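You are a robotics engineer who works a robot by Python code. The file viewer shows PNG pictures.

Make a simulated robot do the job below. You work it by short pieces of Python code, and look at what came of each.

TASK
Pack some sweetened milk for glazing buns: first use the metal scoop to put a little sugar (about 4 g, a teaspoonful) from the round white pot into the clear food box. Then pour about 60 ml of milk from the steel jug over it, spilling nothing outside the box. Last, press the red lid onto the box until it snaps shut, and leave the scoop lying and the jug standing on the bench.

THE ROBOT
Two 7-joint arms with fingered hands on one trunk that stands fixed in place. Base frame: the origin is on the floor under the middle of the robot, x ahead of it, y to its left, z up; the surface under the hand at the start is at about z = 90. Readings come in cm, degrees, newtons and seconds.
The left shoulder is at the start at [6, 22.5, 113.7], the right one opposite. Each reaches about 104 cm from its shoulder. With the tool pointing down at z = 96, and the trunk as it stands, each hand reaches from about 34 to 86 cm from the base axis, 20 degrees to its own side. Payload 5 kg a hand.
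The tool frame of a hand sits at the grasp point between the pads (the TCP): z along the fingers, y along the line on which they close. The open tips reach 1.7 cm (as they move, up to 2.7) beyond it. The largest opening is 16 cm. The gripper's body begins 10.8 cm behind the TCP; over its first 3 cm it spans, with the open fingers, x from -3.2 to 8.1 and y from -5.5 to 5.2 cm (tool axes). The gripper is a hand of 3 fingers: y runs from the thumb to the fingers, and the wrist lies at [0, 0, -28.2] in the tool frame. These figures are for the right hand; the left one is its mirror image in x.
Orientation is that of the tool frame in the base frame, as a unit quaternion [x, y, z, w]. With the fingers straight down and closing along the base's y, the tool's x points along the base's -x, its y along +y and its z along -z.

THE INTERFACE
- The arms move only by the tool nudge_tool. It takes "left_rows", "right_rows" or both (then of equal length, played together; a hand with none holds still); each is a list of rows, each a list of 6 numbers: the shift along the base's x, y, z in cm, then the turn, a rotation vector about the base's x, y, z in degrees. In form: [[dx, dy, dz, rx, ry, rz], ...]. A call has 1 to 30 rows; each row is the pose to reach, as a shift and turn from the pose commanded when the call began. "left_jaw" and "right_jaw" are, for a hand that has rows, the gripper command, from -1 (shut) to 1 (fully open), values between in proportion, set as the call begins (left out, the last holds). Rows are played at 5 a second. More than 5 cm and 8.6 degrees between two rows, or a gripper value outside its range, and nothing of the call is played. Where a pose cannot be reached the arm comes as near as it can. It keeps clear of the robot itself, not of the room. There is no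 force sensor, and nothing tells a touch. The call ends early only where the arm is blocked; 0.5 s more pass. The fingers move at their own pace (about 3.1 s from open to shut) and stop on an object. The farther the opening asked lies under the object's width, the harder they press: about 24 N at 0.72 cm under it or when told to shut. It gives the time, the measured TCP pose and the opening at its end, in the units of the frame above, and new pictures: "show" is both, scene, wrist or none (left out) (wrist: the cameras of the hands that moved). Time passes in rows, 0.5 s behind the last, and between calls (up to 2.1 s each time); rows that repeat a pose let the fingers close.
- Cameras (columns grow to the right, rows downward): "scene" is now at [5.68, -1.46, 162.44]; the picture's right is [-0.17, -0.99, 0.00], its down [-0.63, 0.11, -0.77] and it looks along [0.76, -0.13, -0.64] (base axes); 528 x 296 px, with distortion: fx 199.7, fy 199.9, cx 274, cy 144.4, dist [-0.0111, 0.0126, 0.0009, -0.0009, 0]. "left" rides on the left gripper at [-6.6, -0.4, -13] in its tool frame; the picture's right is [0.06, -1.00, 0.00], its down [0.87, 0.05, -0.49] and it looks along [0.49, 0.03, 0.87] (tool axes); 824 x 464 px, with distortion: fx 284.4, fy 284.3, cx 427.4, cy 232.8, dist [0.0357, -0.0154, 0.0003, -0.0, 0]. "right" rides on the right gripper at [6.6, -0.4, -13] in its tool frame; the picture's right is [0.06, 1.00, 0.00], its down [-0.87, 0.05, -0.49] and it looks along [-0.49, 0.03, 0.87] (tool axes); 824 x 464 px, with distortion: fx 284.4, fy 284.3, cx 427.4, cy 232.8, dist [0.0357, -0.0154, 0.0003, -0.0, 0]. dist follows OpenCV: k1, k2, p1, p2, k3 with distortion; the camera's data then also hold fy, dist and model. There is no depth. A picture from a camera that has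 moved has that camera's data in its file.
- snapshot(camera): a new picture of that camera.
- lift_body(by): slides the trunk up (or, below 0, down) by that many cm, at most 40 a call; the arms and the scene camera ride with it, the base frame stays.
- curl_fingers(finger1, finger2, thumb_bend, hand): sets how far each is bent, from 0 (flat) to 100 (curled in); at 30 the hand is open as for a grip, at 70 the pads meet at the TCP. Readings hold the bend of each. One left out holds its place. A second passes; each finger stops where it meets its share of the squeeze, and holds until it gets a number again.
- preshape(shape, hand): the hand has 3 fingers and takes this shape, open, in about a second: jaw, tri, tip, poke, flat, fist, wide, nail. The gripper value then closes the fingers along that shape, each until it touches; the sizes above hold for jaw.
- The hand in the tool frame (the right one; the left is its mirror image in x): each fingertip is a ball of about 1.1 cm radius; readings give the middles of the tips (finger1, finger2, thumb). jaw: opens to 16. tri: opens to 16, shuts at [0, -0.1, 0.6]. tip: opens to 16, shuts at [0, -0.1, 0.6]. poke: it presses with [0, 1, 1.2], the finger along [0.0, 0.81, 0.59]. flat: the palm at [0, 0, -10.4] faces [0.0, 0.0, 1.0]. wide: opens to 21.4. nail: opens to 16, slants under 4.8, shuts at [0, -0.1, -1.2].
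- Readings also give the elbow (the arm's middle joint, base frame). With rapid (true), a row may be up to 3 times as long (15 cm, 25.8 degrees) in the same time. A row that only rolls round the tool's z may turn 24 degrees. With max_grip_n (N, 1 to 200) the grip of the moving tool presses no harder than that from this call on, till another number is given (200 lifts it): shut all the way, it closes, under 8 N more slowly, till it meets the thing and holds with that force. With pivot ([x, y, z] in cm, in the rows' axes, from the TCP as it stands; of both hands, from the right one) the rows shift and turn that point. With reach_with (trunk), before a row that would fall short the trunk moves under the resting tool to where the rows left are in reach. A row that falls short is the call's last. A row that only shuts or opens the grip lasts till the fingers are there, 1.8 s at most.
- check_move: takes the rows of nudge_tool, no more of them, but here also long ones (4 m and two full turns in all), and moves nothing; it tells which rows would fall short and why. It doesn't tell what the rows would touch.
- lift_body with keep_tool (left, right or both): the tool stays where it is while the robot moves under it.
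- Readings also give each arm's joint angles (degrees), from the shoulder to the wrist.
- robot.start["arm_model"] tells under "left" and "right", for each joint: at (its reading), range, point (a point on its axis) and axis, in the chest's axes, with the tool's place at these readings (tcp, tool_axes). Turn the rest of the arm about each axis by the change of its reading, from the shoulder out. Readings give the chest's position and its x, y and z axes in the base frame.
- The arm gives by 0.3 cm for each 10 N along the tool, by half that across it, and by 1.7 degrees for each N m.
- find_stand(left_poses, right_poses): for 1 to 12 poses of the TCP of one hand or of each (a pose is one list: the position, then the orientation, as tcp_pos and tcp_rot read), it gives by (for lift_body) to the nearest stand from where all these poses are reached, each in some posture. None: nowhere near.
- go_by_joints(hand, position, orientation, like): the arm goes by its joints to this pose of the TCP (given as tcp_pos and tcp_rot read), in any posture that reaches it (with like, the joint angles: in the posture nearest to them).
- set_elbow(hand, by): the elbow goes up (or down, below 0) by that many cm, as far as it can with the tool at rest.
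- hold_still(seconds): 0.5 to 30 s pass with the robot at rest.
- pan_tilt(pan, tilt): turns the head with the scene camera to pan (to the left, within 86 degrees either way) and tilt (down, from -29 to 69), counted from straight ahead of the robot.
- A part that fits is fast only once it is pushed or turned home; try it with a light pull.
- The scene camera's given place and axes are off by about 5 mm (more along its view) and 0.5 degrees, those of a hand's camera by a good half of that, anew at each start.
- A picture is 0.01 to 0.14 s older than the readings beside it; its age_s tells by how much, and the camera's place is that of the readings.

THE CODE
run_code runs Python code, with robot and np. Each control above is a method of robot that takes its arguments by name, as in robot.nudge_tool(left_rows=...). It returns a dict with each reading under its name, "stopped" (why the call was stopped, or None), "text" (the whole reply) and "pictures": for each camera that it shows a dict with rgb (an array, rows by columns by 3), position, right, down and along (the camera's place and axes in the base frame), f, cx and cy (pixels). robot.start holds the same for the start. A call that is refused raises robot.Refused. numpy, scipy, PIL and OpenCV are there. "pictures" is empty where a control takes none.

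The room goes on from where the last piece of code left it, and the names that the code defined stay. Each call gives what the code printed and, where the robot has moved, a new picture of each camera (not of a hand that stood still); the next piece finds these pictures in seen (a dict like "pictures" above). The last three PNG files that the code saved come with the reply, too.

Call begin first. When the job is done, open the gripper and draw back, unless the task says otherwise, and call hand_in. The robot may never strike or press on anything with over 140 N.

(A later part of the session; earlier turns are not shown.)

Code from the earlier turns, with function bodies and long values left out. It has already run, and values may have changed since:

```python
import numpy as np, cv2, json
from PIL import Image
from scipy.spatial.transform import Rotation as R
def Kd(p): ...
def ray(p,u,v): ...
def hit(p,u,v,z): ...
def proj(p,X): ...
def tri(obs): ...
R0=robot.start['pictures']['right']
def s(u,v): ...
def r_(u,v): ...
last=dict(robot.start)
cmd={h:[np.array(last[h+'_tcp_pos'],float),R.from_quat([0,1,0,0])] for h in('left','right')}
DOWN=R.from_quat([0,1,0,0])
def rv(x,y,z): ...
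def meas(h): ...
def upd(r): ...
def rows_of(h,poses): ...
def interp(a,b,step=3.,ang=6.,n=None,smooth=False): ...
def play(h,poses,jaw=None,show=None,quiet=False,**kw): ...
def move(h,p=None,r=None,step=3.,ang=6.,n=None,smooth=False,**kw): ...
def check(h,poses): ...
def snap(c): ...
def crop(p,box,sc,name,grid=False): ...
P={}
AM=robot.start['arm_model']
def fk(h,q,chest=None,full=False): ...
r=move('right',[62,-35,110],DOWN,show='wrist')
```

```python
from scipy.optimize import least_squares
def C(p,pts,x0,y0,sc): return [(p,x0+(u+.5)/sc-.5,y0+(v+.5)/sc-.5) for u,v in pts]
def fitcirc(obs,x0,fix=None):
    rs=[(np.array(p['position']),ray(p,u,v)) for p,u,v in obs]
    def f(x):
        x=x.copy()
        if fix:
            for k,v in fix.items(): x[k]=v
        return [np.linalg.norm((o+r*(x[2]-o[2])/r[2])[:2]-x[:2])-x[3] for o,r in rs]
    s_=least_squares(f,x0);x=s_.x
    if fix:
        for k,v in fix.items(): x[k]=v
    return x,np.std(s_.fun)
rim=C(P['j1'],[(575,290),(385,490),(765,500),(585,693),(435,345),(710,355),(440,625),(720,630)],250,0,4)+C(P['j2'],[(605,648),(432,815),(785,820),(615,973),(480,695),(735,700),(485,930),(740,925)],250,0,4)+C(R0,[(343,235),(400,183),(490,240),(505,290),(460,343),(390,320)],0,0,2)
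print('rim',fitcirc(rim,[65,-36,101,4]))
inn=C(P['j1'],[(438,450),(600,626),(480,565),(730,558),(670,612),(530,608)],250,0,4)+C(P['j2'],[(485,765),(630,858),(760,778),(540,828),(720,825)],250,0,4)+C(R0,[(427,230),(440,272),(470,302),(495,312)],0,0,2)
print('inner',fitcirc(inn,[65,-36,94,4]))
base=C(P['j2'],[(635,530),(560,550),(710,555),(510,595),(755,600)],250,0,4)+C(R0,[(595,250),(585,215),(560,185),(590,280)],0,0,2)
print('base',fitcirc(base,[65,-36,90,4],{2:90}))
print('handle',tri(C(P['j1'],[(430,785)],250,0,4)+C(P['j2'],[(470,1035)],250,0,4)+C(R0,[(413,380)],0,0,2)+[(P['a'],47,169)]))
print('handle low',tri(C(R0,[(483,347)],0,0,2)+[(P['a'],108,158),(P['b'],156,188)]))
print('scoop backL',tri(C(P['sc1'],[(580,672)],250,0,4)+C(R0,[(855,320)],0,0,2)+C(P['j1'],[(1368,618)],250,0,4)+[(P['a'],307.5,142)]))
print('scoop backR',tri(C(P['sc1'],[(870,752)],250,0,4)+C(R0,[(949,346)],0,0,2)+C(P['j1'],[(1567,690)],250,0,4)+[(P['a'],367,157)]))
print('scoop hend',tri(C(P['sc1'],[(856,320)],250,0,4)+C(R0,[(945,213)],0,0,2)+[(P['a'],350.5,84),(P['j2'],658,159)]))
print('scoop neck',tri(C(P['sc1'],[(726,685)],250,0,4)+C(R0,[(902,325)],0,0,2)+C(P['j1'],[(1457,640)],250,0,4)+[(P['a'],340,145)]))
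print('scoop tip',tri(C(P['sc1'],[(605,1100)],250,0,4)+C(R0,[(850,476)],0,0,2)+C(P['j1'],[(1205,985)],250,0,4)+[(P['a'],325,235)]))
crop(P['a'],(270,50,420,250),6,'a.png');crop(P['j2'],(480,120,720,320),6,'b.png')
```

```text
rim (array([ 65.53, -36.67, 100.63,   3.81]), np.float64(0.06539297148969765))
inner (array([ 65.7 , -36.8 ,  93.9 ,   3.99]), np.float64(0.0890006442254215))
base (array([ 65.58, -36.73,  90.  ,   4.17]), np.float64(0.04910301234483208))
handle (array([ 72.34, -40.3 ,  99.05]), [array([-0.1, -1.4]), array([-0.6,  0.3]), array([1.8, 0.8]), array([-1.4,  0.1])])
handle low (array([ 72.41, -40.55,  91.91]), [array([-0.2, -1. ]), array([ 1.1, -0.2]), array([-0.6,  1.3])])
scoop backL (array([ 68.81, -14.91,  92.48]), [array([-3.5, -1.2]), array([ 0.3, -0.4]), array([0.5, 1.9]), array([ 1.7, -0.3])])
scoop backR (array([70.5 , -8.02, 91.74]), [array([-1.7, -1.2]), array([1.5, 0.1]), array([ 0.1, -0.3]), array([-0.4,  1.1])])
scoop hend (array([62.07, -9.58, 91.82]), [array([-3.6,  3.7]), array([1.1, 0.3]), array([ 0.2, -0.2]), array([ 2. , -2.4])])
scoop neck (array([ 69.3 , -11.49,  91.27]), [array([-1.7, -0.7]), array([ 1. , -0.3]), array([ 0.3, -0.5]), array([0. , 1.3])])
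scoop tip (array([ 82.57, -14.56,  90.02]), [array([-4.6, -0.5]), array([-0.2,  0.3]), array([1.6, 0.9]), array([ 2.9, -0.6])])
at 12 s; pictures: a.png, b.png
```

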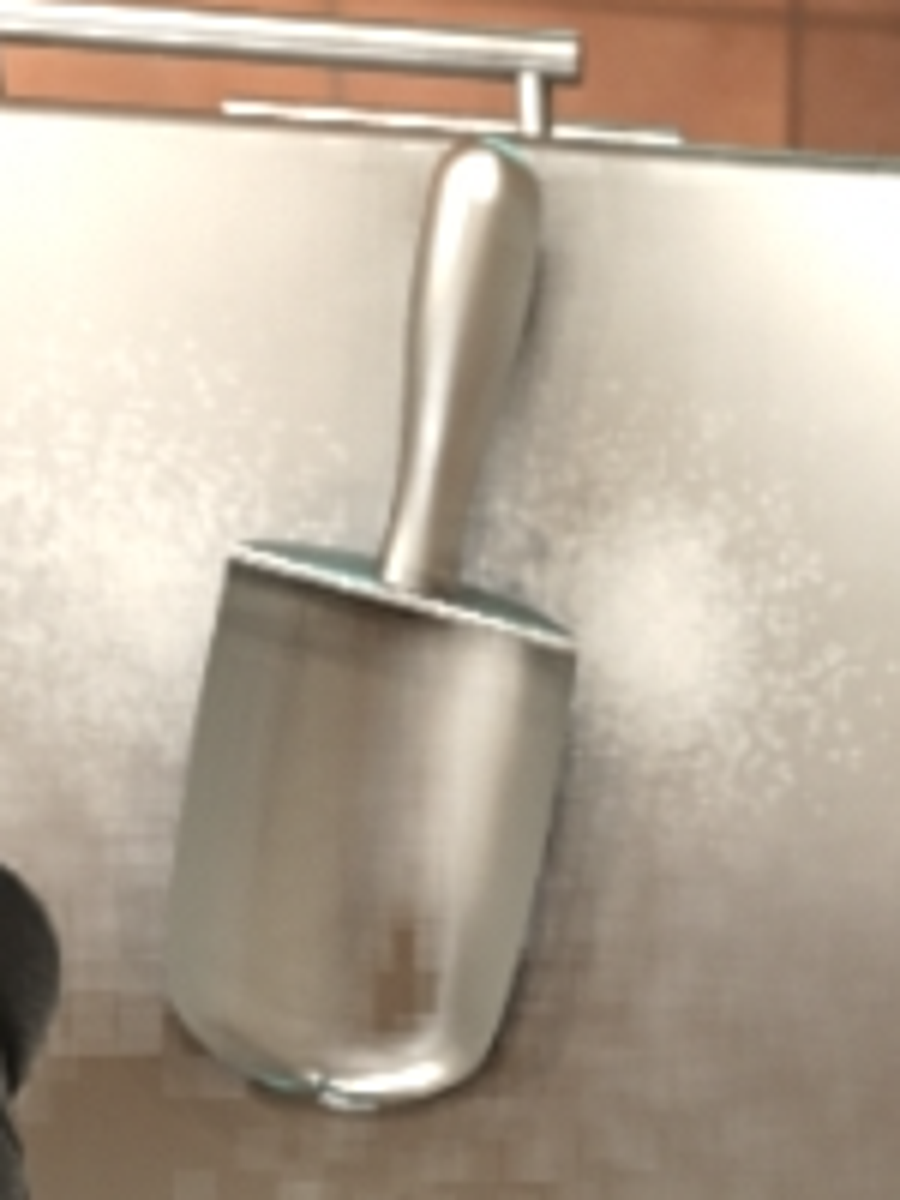

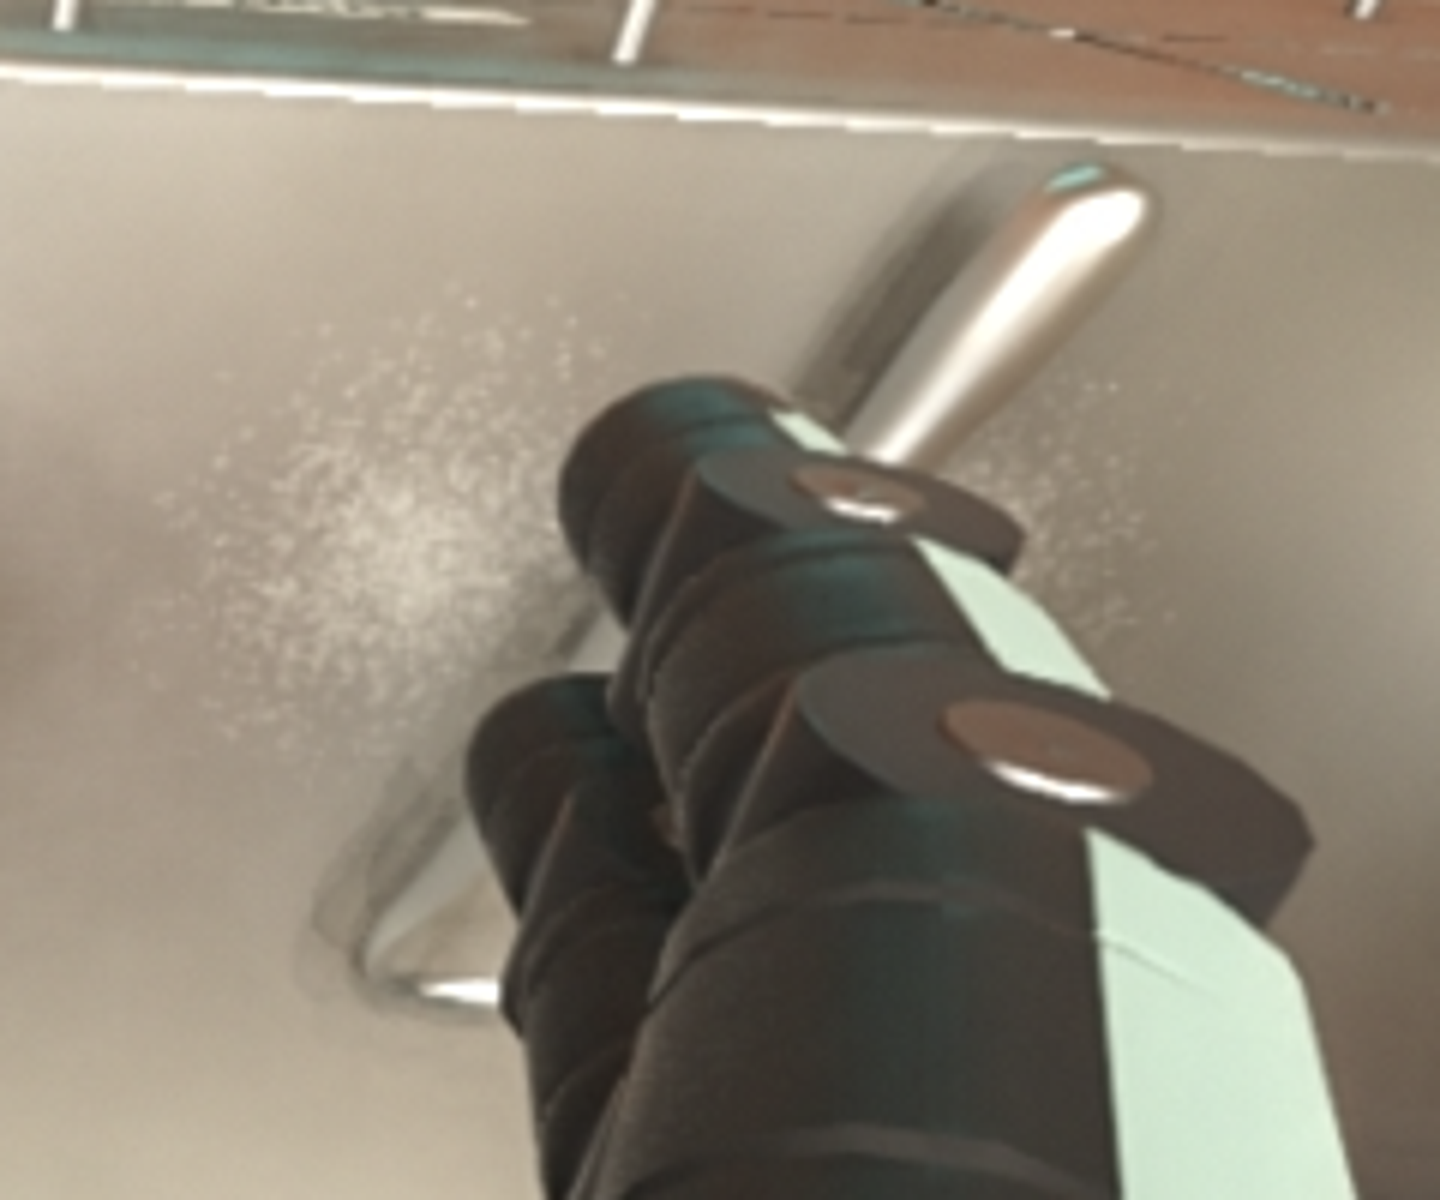

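```python
r=move('right',[60,-25,115],DOWN,quiet=True)
LD=rv(0,0,180)*DOWN
r=move('left',[52,38,120],rv(0,0,-90)*DOWN,ang=8)
r=move('left',[56,38,116],LD,ang=8)
r=move('left',[68,42,108],LD); robot.hold_still(seconds=0.5);P['l1']=snap('left')
r=move('left',[70,31,108],LD); robot.hold_still(seconds=0.5);P['l2']=snap('left')
r=move('left',[74,16,106],LD); robot.hold_still(seconds=0.5);P['l3']=snap('left')
for k,n in zip(['l1','l2','l3'],'abc'): crop(P[k],(0,0,824,464),2,n+'.png')
```

```text
left t 15.9 pos [ 51.82  37.91 119.84] err [-0.18 -0.09 -0.16] roterr [ 0.16  0.   -0.32] open 16.01 J [11.0, 10.6, 6.0, 96.8, -47.2, 85.7, -23.5]
left t 18.7 pos [ 55.97  38.06 116.07] err [-0.03  0.06  0.07] roterr [-0.11 -0.11 -0.46] open 16.01 J [17.5, 17.9, 13.3, 92.9, -49.3, 82.6, -110.1]
left t 20.2 pos [ 67.91  41.89 107.97] err [-0.09 -0.11 -0.03] roterr [-0.23  0.11 -0.11] open 16.01 J [18.4, 39.5, 12.2, 68.0, -53.8, 85.7, -115.4]
left t 22.0 pos [ 70.13  30.9  108.11] err [ 0.13 -0.1   0.11] roterr [-0.11 -0.11 -0.23] open 16.01 J [8.8, 42.3, 12.3, 69.1, -54.7, 85.4, -104.4]
left t 24.2 pos [ 74.03  15.95 105.99] err [ 0.03 -0.05 -0.01] roterr [-0.11 -0.11 -0.23] open 16.01 J [-4.0, 53.9, 11.3, 58.2, -56.1, 89.1, -95.7]
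at 25 s; pictures: scene, right, left, a.png, b.png, c.png
```

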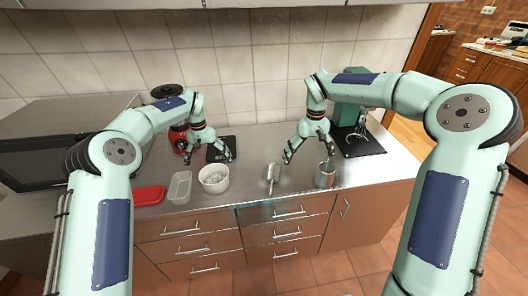

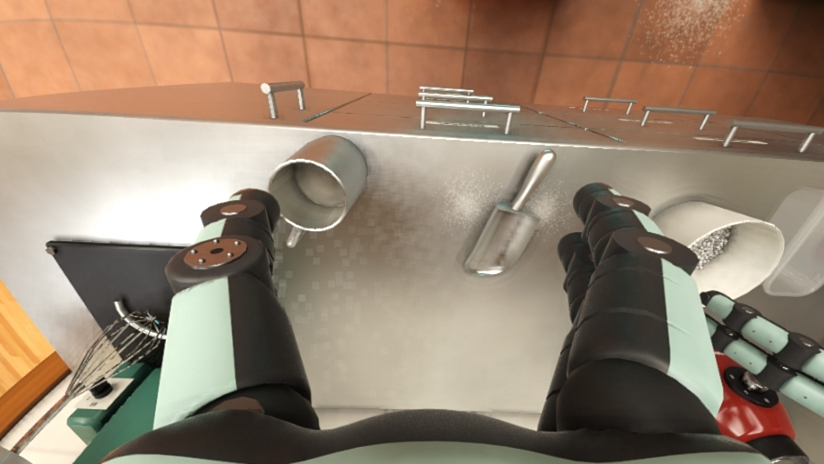

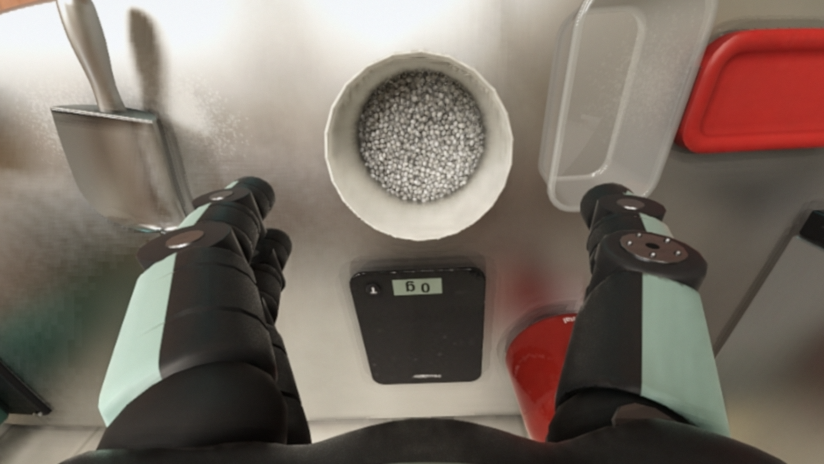

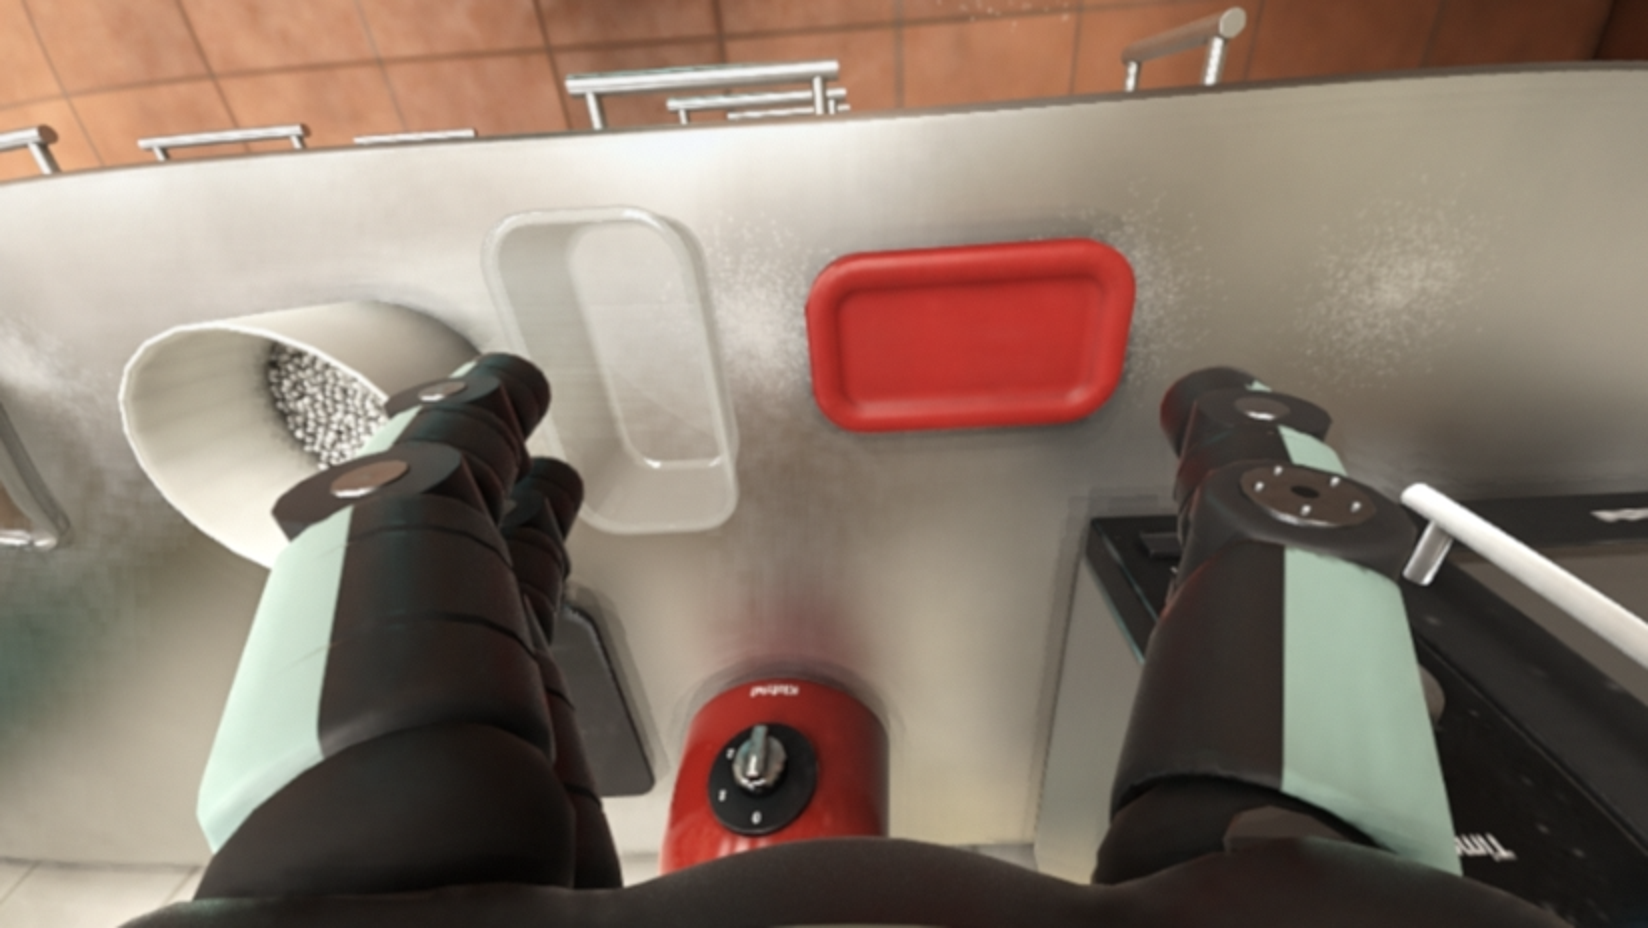

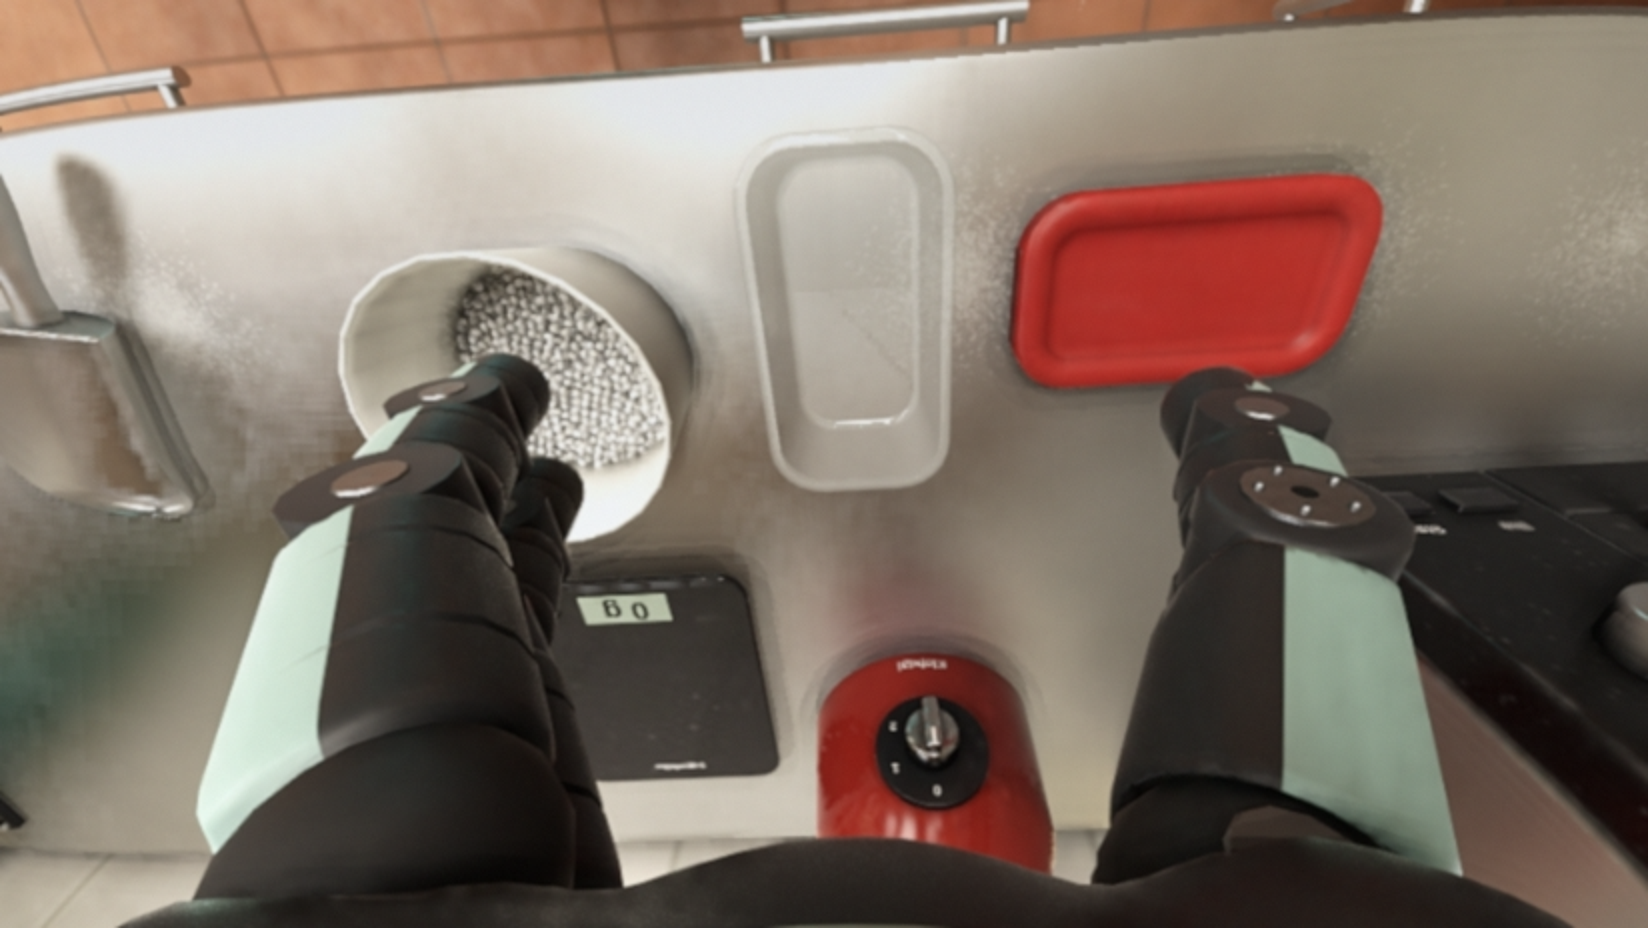

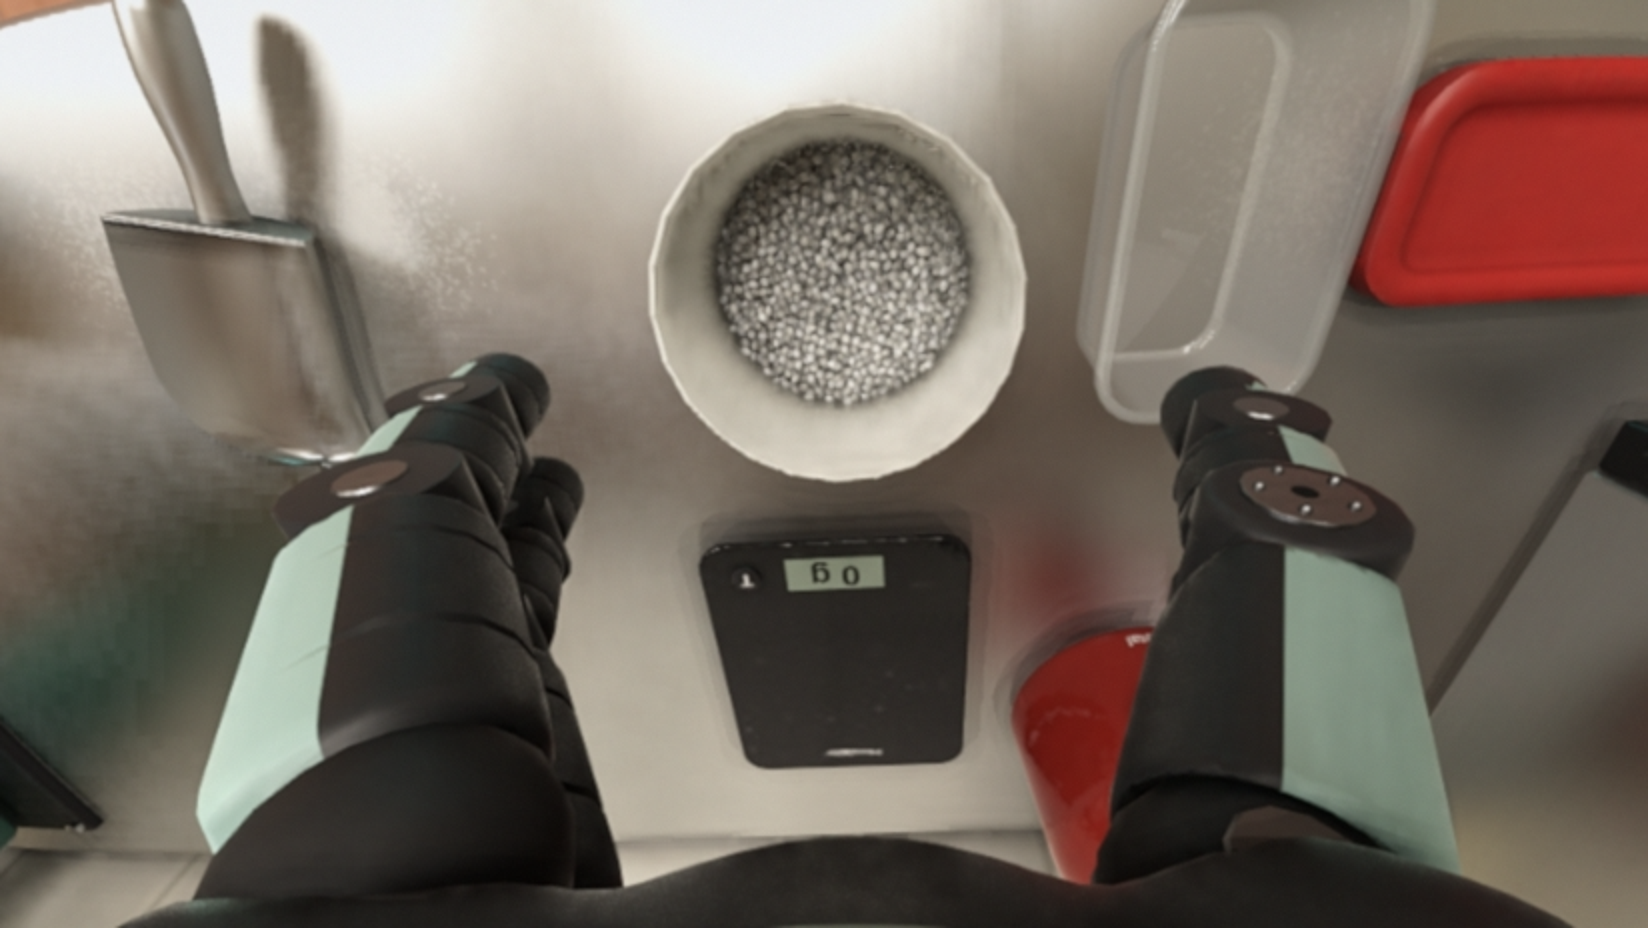

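```python
def C2(k,pts): return C(P[k],pts,0,0,2)
pr=C2('l3',[(835,104),(652,280),(1023,285),(838,480),(700,165),(975,165),(700,415),(975,415)])+C2('l2',[(342,350),(380,275),(470,255),(570,290),(650,370),(668,440),(640,512),(580,541)])+C2('l1',[(123,400),(180,328),(280,340),(180,510),(250,560)])
print('pot rim',fitcirc(pr,[72,16,99,7]))
ps=C2('l3',[(845,140),(717,275),(972,275),(843,407),(752,180),(935,180),(755,365),(935,365)])+C2('l2',[(457,320),(490,270),(600,470),(650,450)])+C2('l1',[(268,380),(290,440),(325,470)])
print('sugar',fitcirc(ps,[72,16,93,6]))
def sdrr(xy,cx,cy,a,b,rad,yaw):
    c,s_=np.cos(yaw),np.sin(yaw);d=xy-[cx,cy];l=np.abs([c*d[0]+s_*d[1],-s_*d[0]+c*d[1]])-[a-rad,b-rad]
    return np.linalg.norm(np.maximum(l,0))+min(max(l),0)-rad
def fitrr(obs,x0,fix=None):
    rs=[(np.array(p['position']),ray(p,u,v)) for p,u,v in obs]
    def g(x):
        x=x.copy()
        if fix:
            for k,v in fix.items(): x[k]=v
        return x
    def f(x):
        x=g(x);return [sdrr((o+r*(x[2]-o[2])/r[2])[:2],x[0],x[1],x[3],x[4],x[5],np.radians(x[6])) for o,r in rs]
    s_=least_squares(f,x0);return g(s_.x),round(float(np.std(s_.fun)),3)
br=C2('l2',[(820,130),(870,126),(737,210),(752,340),(768,440),(955,210),(953,330),(950,430),(840,492),(885,490),(757,152),(935,143),(787,480),(935,475)])+C2('l1',[(560,209),(610,206),(483,270),(510,350),(700,290),(720,400),(735,480),(640,533),(690,531),(495,225),(665,222),(725,520),(595,522)])+C2('l3',[(1150,40),(1120,200),(1096,370),(1140,423),(1410,90),(1360,240),(1320,360)])
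print('box rim',fitrr(br,[70,32,96,8,5,2,0]))
bb=C2('l2',[(850,155),(780,215),(790,310),(800,390),(917,215),(917,300),(915,390),(860,424),(793,168),(903,162),(815,418),(903,415)])+C2('l1',[(620,227),(570,270),(600,370),(625,440),(680,464),(645,460),(712,460)])+C2('l3',[(1220,17),(1280,70),(1250,190),(1220,310),(1150,355),(1200,345),(1270,25)])
print('box bottom',fitrr(bb,[70,32,90.3,7,4,2,0]))
lr=C2('l1',[(900,250),(1040,240),(807,320),(812,380),(1135,290),(1125,360),(900,431),(1040,424),(825,268),(1118,250),(830,420),(1100,410)])+C2('l2',[(1120,188),(1300,175),(1016,270),(1012,330),(1378,240),(1355,300),(1100,388),(1040,207),(1370,183),(1028,375),(1318,360)])+C2('l3',[(1550,58),(1400,130),(1362,240),(1450,304),(1600,297),(1440,75),(1365,290)])
print('lid',fitrr(lr,[71,49,90.5,8,5,2,90]))
print('disp',tri(C2('l3',[(783,559)])+C2('l2',[(577,597)])),tri(C2('l3',[(884,587)])+C2('l2',[(672,621)])),tri(C2('l3',[(852,752)])+C2('l2',[(680,766)])))
sr=C2('l3',[(760,548),(920,541),(705,600),(735,720),(970,590),(963,730),(790,768),(920,764),(707,555),(962,546),(750,762),(955,757)])+C2('l2',[(620,583),(700,578),(752,630),(773,730),(650,779),(740,776),(735,585),(774,768)])
print('scale',fitrr(sr,[100,13,91.5,10,7,1.5,0]))
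print('blender knob',tri(C2('l1',[(760,760)])+C2('l2',[(932,735)])), 'logo',tri(C2('l1',[(775,690)])+C2('l2',[(921,664)])))
crop(P['l3'],(340,50,500,220),8,'a.png')
```

```text
pot rim (array([73.18, 15.28, 97.56,  6.92]), np.float64(0.09112060529824233))
sugar (array([73.2 , 15.4 , 91.79,  5.86]), np.float64(0.08192933069871204))
box rim (array([71.06, 30.7 , 95.43,  8.18,  4.55,  2.79, -0.1 ]), 0.101)
box bottom (array([71.05, 30.71, 89.76,  6.98,  3.46,  1.89,  0.11]), 0.141)
lid (array([71.18, 47.85, 90.69,  8.68,  5.04,  2.96, 89.1 ]), 0.113)
disp (array([89.65, 10.28, 90.75]), [array([-0. , -0.4]), array([0.1, 0.4])]) (array([92.04, 16.49, 91.08]), [array([-0.1, -0.4]), array([0.1, 0.4])]) (array([109.18,  13.28,  90.66]), [array([-0. , -0.4]), array([-0. ,  0.4])])
scale (array([99.58, 13.37, 90.86, 11.01,  8.58,  2.14, -0.28]), 0.108)
blender knob (array([95.2 , 34.05, 98.44]), [array([-0. ,  0.5]), array([-0.1, -0.5])]) logo (array([96.42, 34.02, 92.05]), [array([-0.1, -0.2]), array([0.1, 0.2])])
at 25 s; pictures: a.png
```

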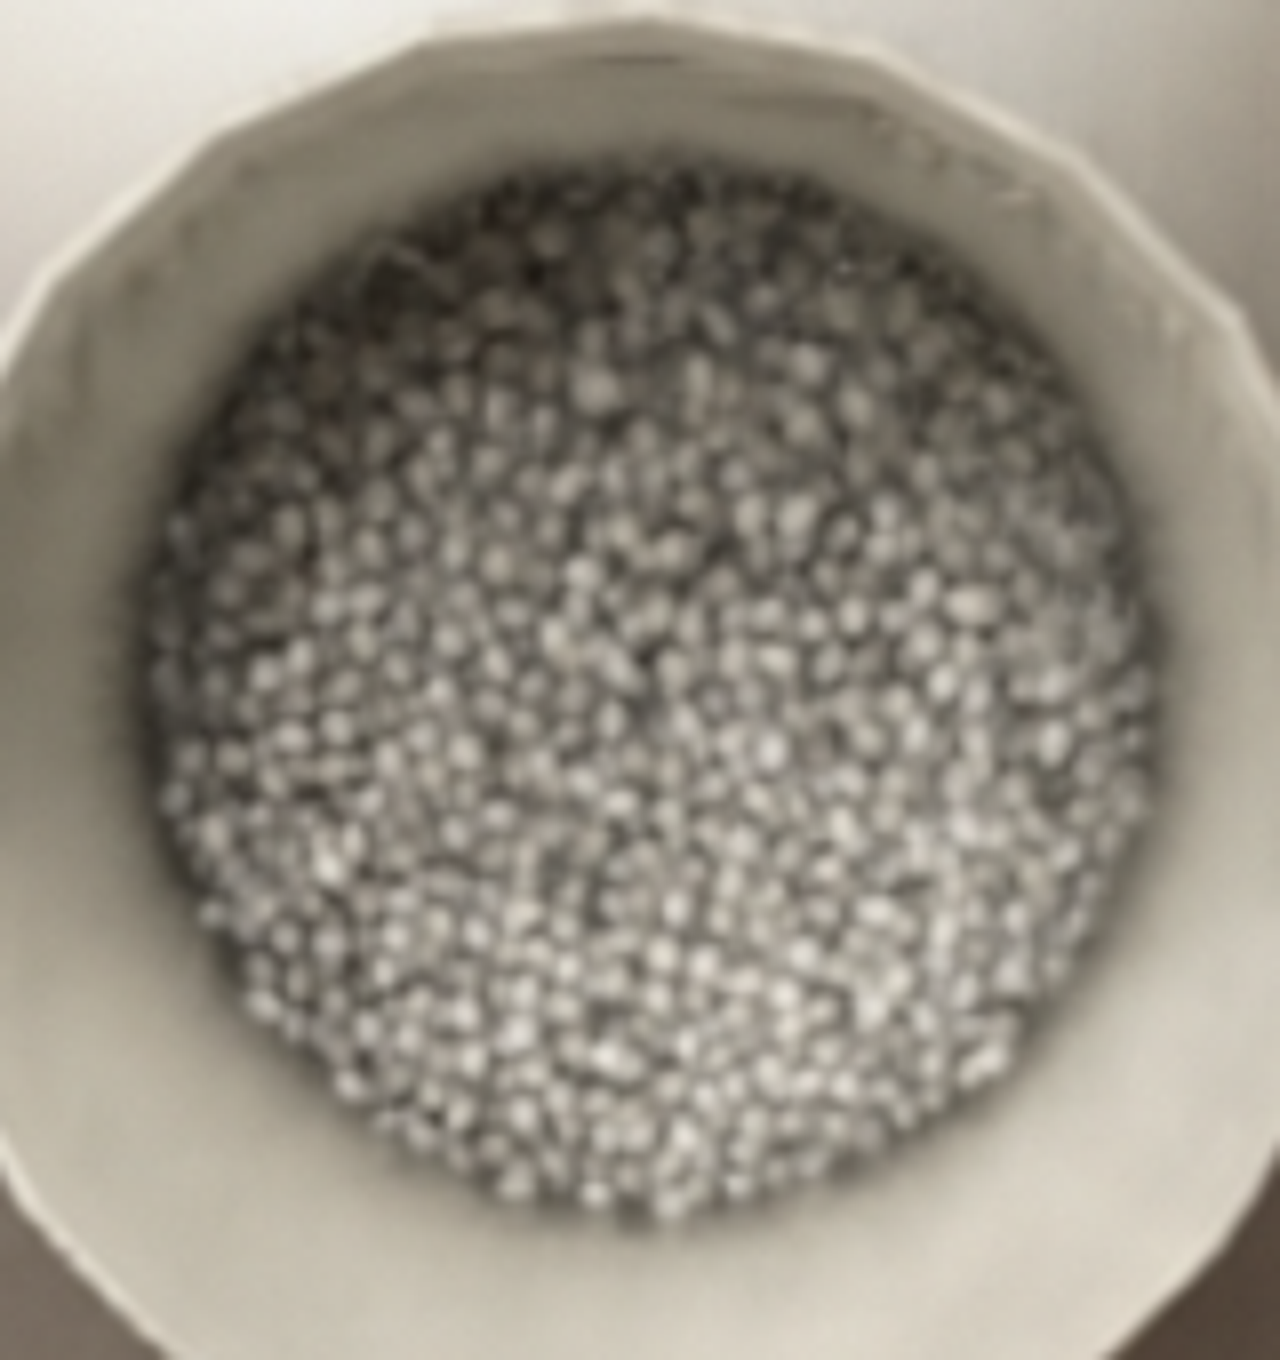

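```python
def ortho(p,x0,x1,y0,y1,z,res=0.05):
    xs=np.arange(x1,x0,-res);ys=np.arange(y1,y0,-res)
    X,Y=np.meshgrid(xs,ys,indexing='ij');uv=proj(p,np.c_[X.ravel(),Y.ravel(),np.full(X.size,z)]).reshape(*X.shape,2).astype(np.float32)
    return cv2.remap(p['rgb'],uv[...,0],uv[...,1],cv2.INTER_CUBIC)
def hp(im):
    g=cv2.cvtColor(im,cv2.COLOR_RGB2GRAY).astype(np.float32);g=cv2.GaussianBlur(g,(0,0),1.5)-cv2.GaussianBlur(g,(0,0),6);return (g-g.mean())/g.std()
def sweep(pa,pb,box):
    best=[]
    for z in np.arange(88.5,91.5,0.1):
        a=hp(ortho(pa,*box,z));b=hp(ortho(pb,*box,z))
        m=cv2.matchTemplate(a,b[8:-8,:],cv2.TM_CCOEFF_NORMED);best.append((round(float(m.max()),2),round(z,1),(m.argmax()-8)*0.05))
    return sorted(best)[::-1][:3]
print(sweep(P['l1'],P['l2'],(64,74,58.5,62)))
print(sweep(P['l1'],P['l2'],(65,73,36.5,38.6)))
print(sweep(P['l1'],P['l2'],(65,73,70,76)))
print(sweep(P['sc1'],P['j1'],(64,73,-23,-17.5)))
print(sweep(P['b'],P['j2'],(64,73,-23,-17.5)))
print(sweep(P['a'],P['j1'],(64,73,-23,-17.5)))
print(sweep(P['a'],P['sc1'],(66,73,-6.5,-2)))
def tilt(base,a,yaw=0): return rv(0,0,yaw)*rv(0,-a,0)*base
for a in (50,55):
    check('left',[(np.array([70,30.7,105.]),tilt(LD,a)),(np.array([71,30.7,93.3]),tilt(LD,a)),(np.array([71,30.7,108.]),tilt(LD,a)),(np.array([85,13.4,108.]),tilt(LD,a)),(np.array([101.3,13.4,100.]),tilt(LD,a)),(np.array([101.3,13.4,94.6]),tilt(LD,a))])
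```

```text
[(0.64, np.float64(90.1), np.float64(-0.05)), (0.62, np.float64(90.2), np.float64(0.0)), (0.61, np.float64(90.0), np.float64(-0.05))]
[(0.89, np.float64(90.2), np.float64(0.0)), (0.89, np.float64(90.1), np.float64(0.0)), (0.84, np.float64(90.3), np.float64(0.0))]
[(0.15, np.float64(91.1), np.float64(-0.4)), (0.15, np.float64(91.0), np.float64(-0.4)), (0.14, np.float64(91.4), np.float64(-0.30000000000000004))]
[(0.71, np.float64(89.2), np.float64(0.05)), (0.68, np.float64(89.3), np.float64(0.05)), (0.61, np.float64(89.1), np.float64(0.05))]
[(0.41, np.float64(89.4), np.float64(0.15000000000000002)), (0.4, np.float64(89.3), np.float64(0.2)), (0.32, np.float64(89.5), np.float64(0.15000000000000002))]
[(0.85, np.float64(89.4), np.float64(0.15000000000000002)), (0.83, np.float64(89.5), np.float64(0.1)), (0.63, np.float64(89.3), np.float64(0.15000000000000002))]
[(0.91, np.float64(89.7), np.float64(0.0)), (0.9, np.float64(89.8), np.float64(0.0)), (0.84, np.float64(89.9), np.float64(-0.05))]
every row is in reach
left fingertips at the last pose, as now bent (base frame): [[100.7, 4.3, 93.1], [102.6, 4.3, 95.4], [101.6, 22.6, 94.3]]
every row is in reach
left fingertips at the last pose, as now bent (base frame): [[100.8, 4.3, 93.0], [102.5, 4.3, 95.5], [101.6, 22.6, 94.4]]
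at 25 s; pictures: scene
```

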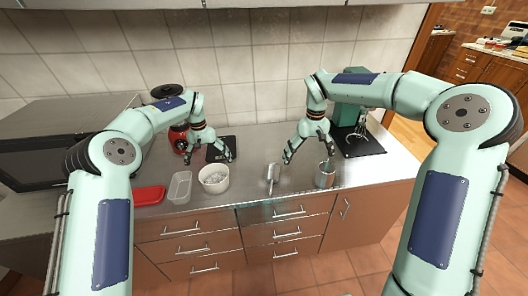

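```python
def J(o): return o/8-1
def look(h,wait=0.5):
    upd(robot.hold_still(seconds=wait));return snap(h)
LB=tilt(LD,50)
move('left',[66,28,110],tilt(LD,20),quiet=True)
P['l4']=look('left')
move('left',[63,30.7,103],LB,jaw=J(11.2))
P['l5']=look('left',1.0)
print(last['left_fingertips'],last['left_elbow'])
move('right',[62,-8,113],tilt(DOWN,0),quiet=True)
def draw(p,pts,col=(255,0,0),im=None,sc=2):
    if im is None: im=cv2.resize(p['rgb'],None,fx=sc,fy=sc,interpolation=cv2.INTER_CUBIC)
    for u,v in proj(p,pts): 
        if abs(u)<3000 and abs(v)<3000: cv2.circle(im,(int(round((u+.5)*sc-.5)),int(round((v+.5)*sc-.5))),1,col,-1)
    return im
def rrpts(cx,cy,z,a,b,rad,yaw,n=8):
    pts=[]
    cs=[(a-rad,b-rad),(-a+rad,b-rad),(-a+rad,-b+rad),(a-rad,-b+rad)]
    for i,(x,y) in enumerate(cs):
        arc=[(x+rad*np.cos(t),y+rad*np.sin(t)) for t in np.linspace(i*np.pi/2,(i+1)*np.pi/2,n)]
        pts+=arc;x2,y2=cs[(i+1)%4];t=(i+1)*np.pi/2
        pts+=list(np.linspace(arc[-1],(x2+rad*np.cos(t),y2+rad*np.sin(t)),n+2)[1:-1])
    pts=np.array(pts);c,s_=np.cos(np.radians(yaw)),np.sin(np.radians(yaw))
    return np.c_[cx+c*pts[:,0]-s_*pts[:,1],cy+s_*pts[:,0]+c*pts[:,1],np.full(len(pts),z)]
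def circ(cx,cy,z,r,n=48): t=np.linspace(0,2*np.pi,n,endpoint=False);return np.c_[cx+r*np.cos(t),cy+r*np.sin(t),np.full(n,z)]
model=np.r_[rrpts(71.06,30.7,95.43,8.18,4.55,2.79,0),circ(73.18,15.28,97.56,6.92),rrpts(71.18,47.85,90.69,8.68,5.04,2.96,89.1),rrpts(99.58,13.37,90.86,11.01,8.58,2.14,0)]
Image.fromarray(draw(P['l4'],model,(0,0,255))).save('a.png');Image.fromarray(draw(P['l5'],model,(0,0,255))).save('b.png')
```

```text
left t 29.9 pos [ 62.93  30.54 102.95] err [-0.07 -0.16 -0.05] roterr [ 0.15 -0.05 -0.31] open 10.86 J [44.7, 28.2, 38.7, 135.1, -164.2, 41.8, 21.3]
[[-1.53, 6.69, 0.64], [1.53, 6.74, 0.63], [0.0, -6.81, 0.47]] [22.86, 46.61, 147.14]
at 33 s; pictures: scene, right, left, a.png, b.png
```

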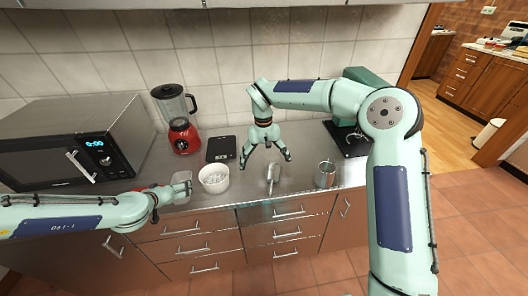

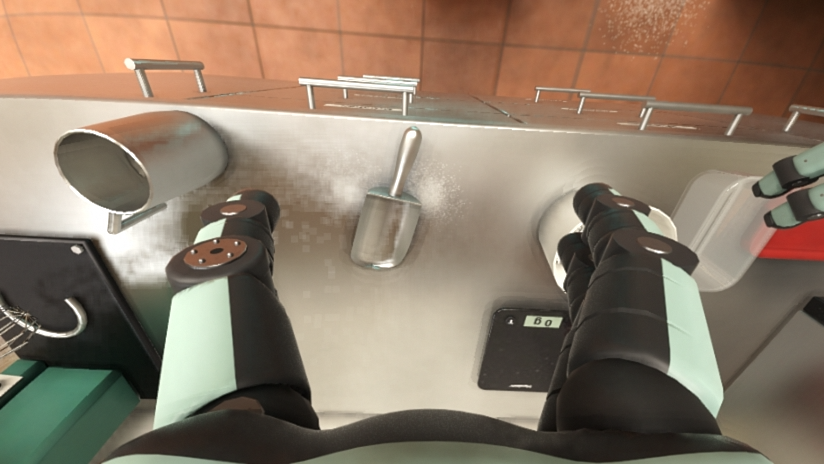

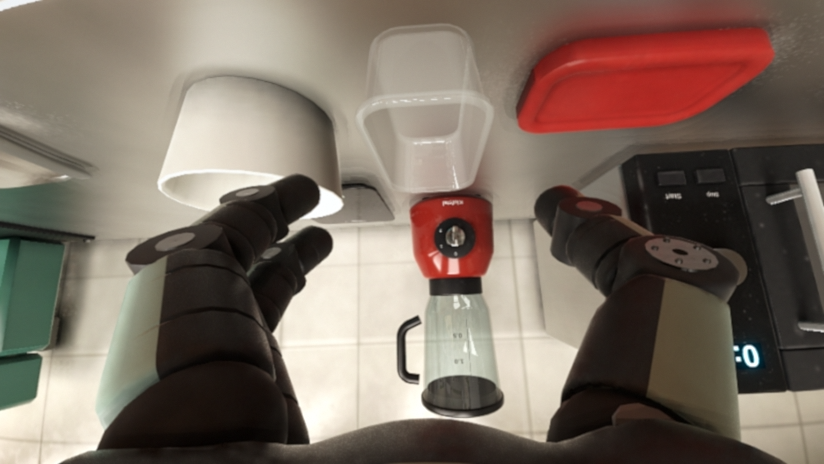

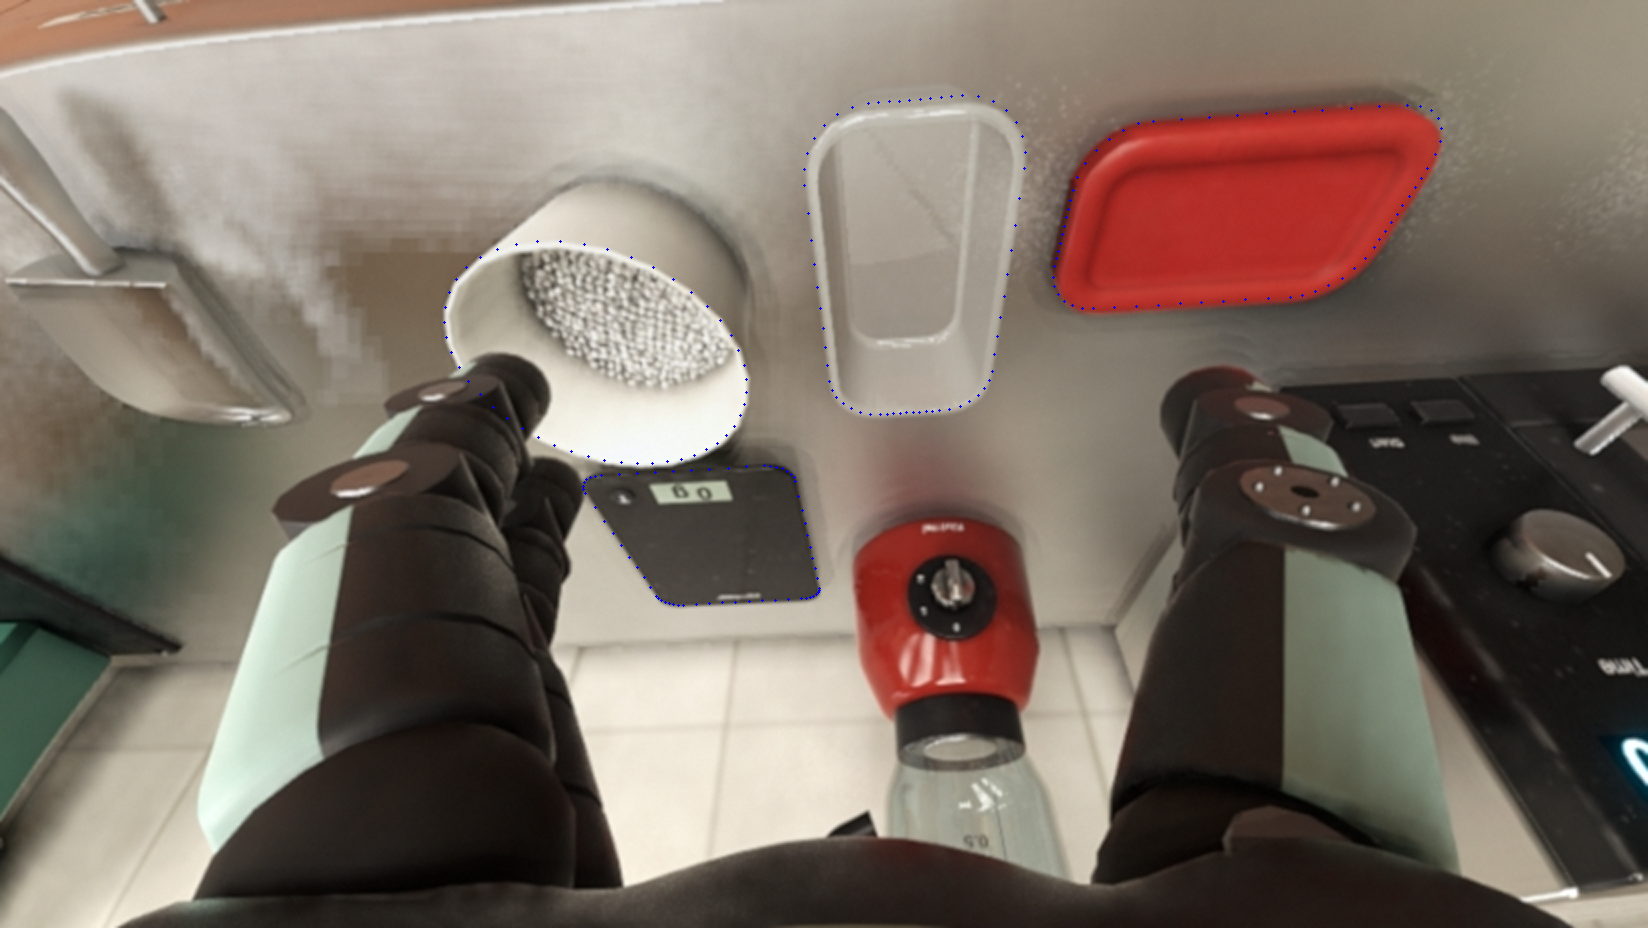

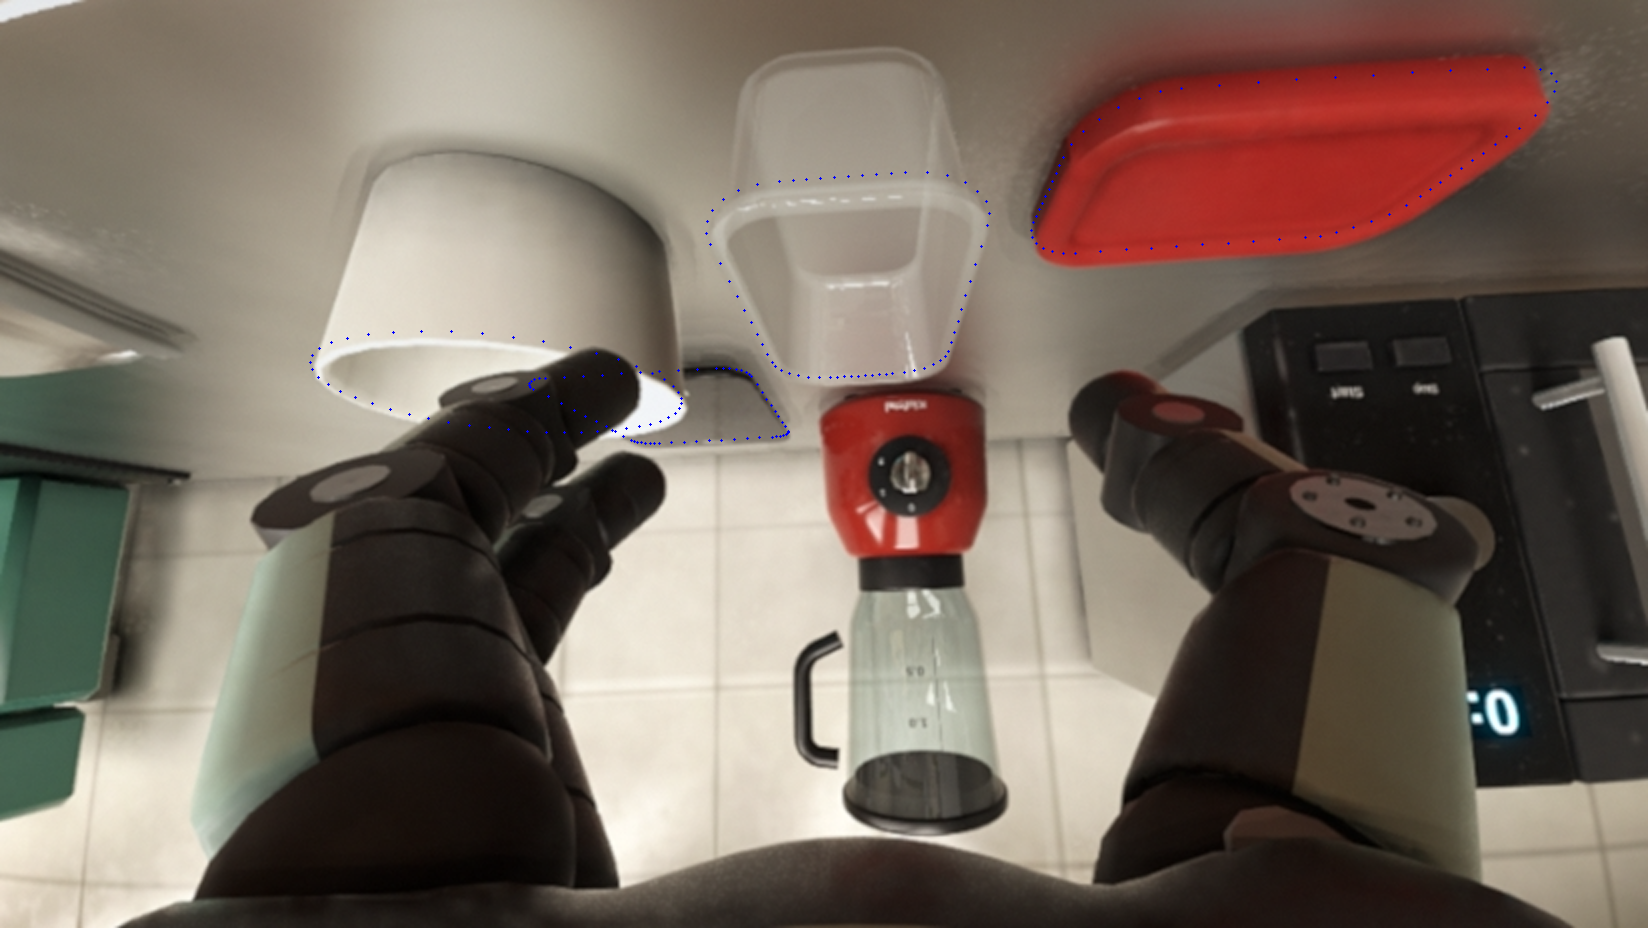

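```python
def toolray(h,p,u,v,pose=None):
    pos,q=meas(h) if pose is None else pose
    return q.inv().apply(np.array(p['position'])-pos),q.inv().apply(ray(p,u,v))
def onx(h,p,u,v,x,pose=None):
    o,r=toolray(h,p,u,v,pose);return o+r*(x-o[0])/r[0]
for n,(u,v),x in [('dist',(495,385),-2.8),('dist out',(440,402),-2.8),('mid',(350,483),-3.0),('mid out',(252,518),-3.0),('tip',(597,390),-1.5),('tip2',(630,487),1.5),('th tip',(1112,415),0),('th dist',(1177,411),-1.4),('th dist out',(1243,425),-1.4),('th mid',(1360,503),-1.8),('th mid out',(1480,540),-1.8)]:
    print(n,onx('left',P['l5'],u/2,v/2,x))
br5=C2('l5',[(800,190),(900,183),(714,235),(986,215),(745,310),(965,320),(820,383),(900,383)])+C2('l4',[(900,103),(807,180),(1025,160),(820,310),(1005,300),(900,416)])
print(fitrr(br+br5,[70,32,96,8,5,2,0]))
```

```text
dist [-2.8   6.78 -2.24]
dist out [-2.8   7.38 -3.02]
mid [-3.    6.35 -6.39]
mid out [-3.    6.98 -7.15]
tip [-1.5   6.27  0.66]
tip2 [1.5  6.25 0.8 ]
th tip [-0.   -6.94  0.6 ]
th dist [-1.4  -6.9  -2.29]
th dist out [-1.4  -7.74 -3.07]
th mid [-1.8  -7.3  -6.35]
th mid out [-1.8  -8.05 -7.26]
(array([70.98, 30.71, 95.83,  8.13,  4.49,  2.88, -0.46]), 0.185)
at 33 s; pictures: none, as the robot has not moved
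```

```python
move('left',[71.3,30.65,101],LB,jaw=J(10.8),step=2)
move('left',[71.3,30.65,97],step=1.5)
P['l6']=look('left')
print(last['left_fingertips'])
crop(P['l6'],(0,0,824,464),2,'a.png')
```

```text
left t 34.0 pos [ 71.08  30.54 101.17] err [-0.22 -0.11  0.17] roterr [-0.01 -0.05 -0.26] open 10.96 J [37.2, 36.8, 33.8, 120.6, -157.0, 37.7, 14.4]
left t 35.0 pos [71.01 30.8  97.04] err [-0.29  0.15  0.04] roterr [-0.01 -0.05 -0.26] open 10.96 J [39.0, 42.3, 33.6, 120.4, -164.1, 41.9, 15.4]
[[-1.52, 6.46, 0.58], [1.53, 6.55, 0.56], [0.03, -6.6, 0.52]]
at 36 s; pictures: scene, left, a.png
```

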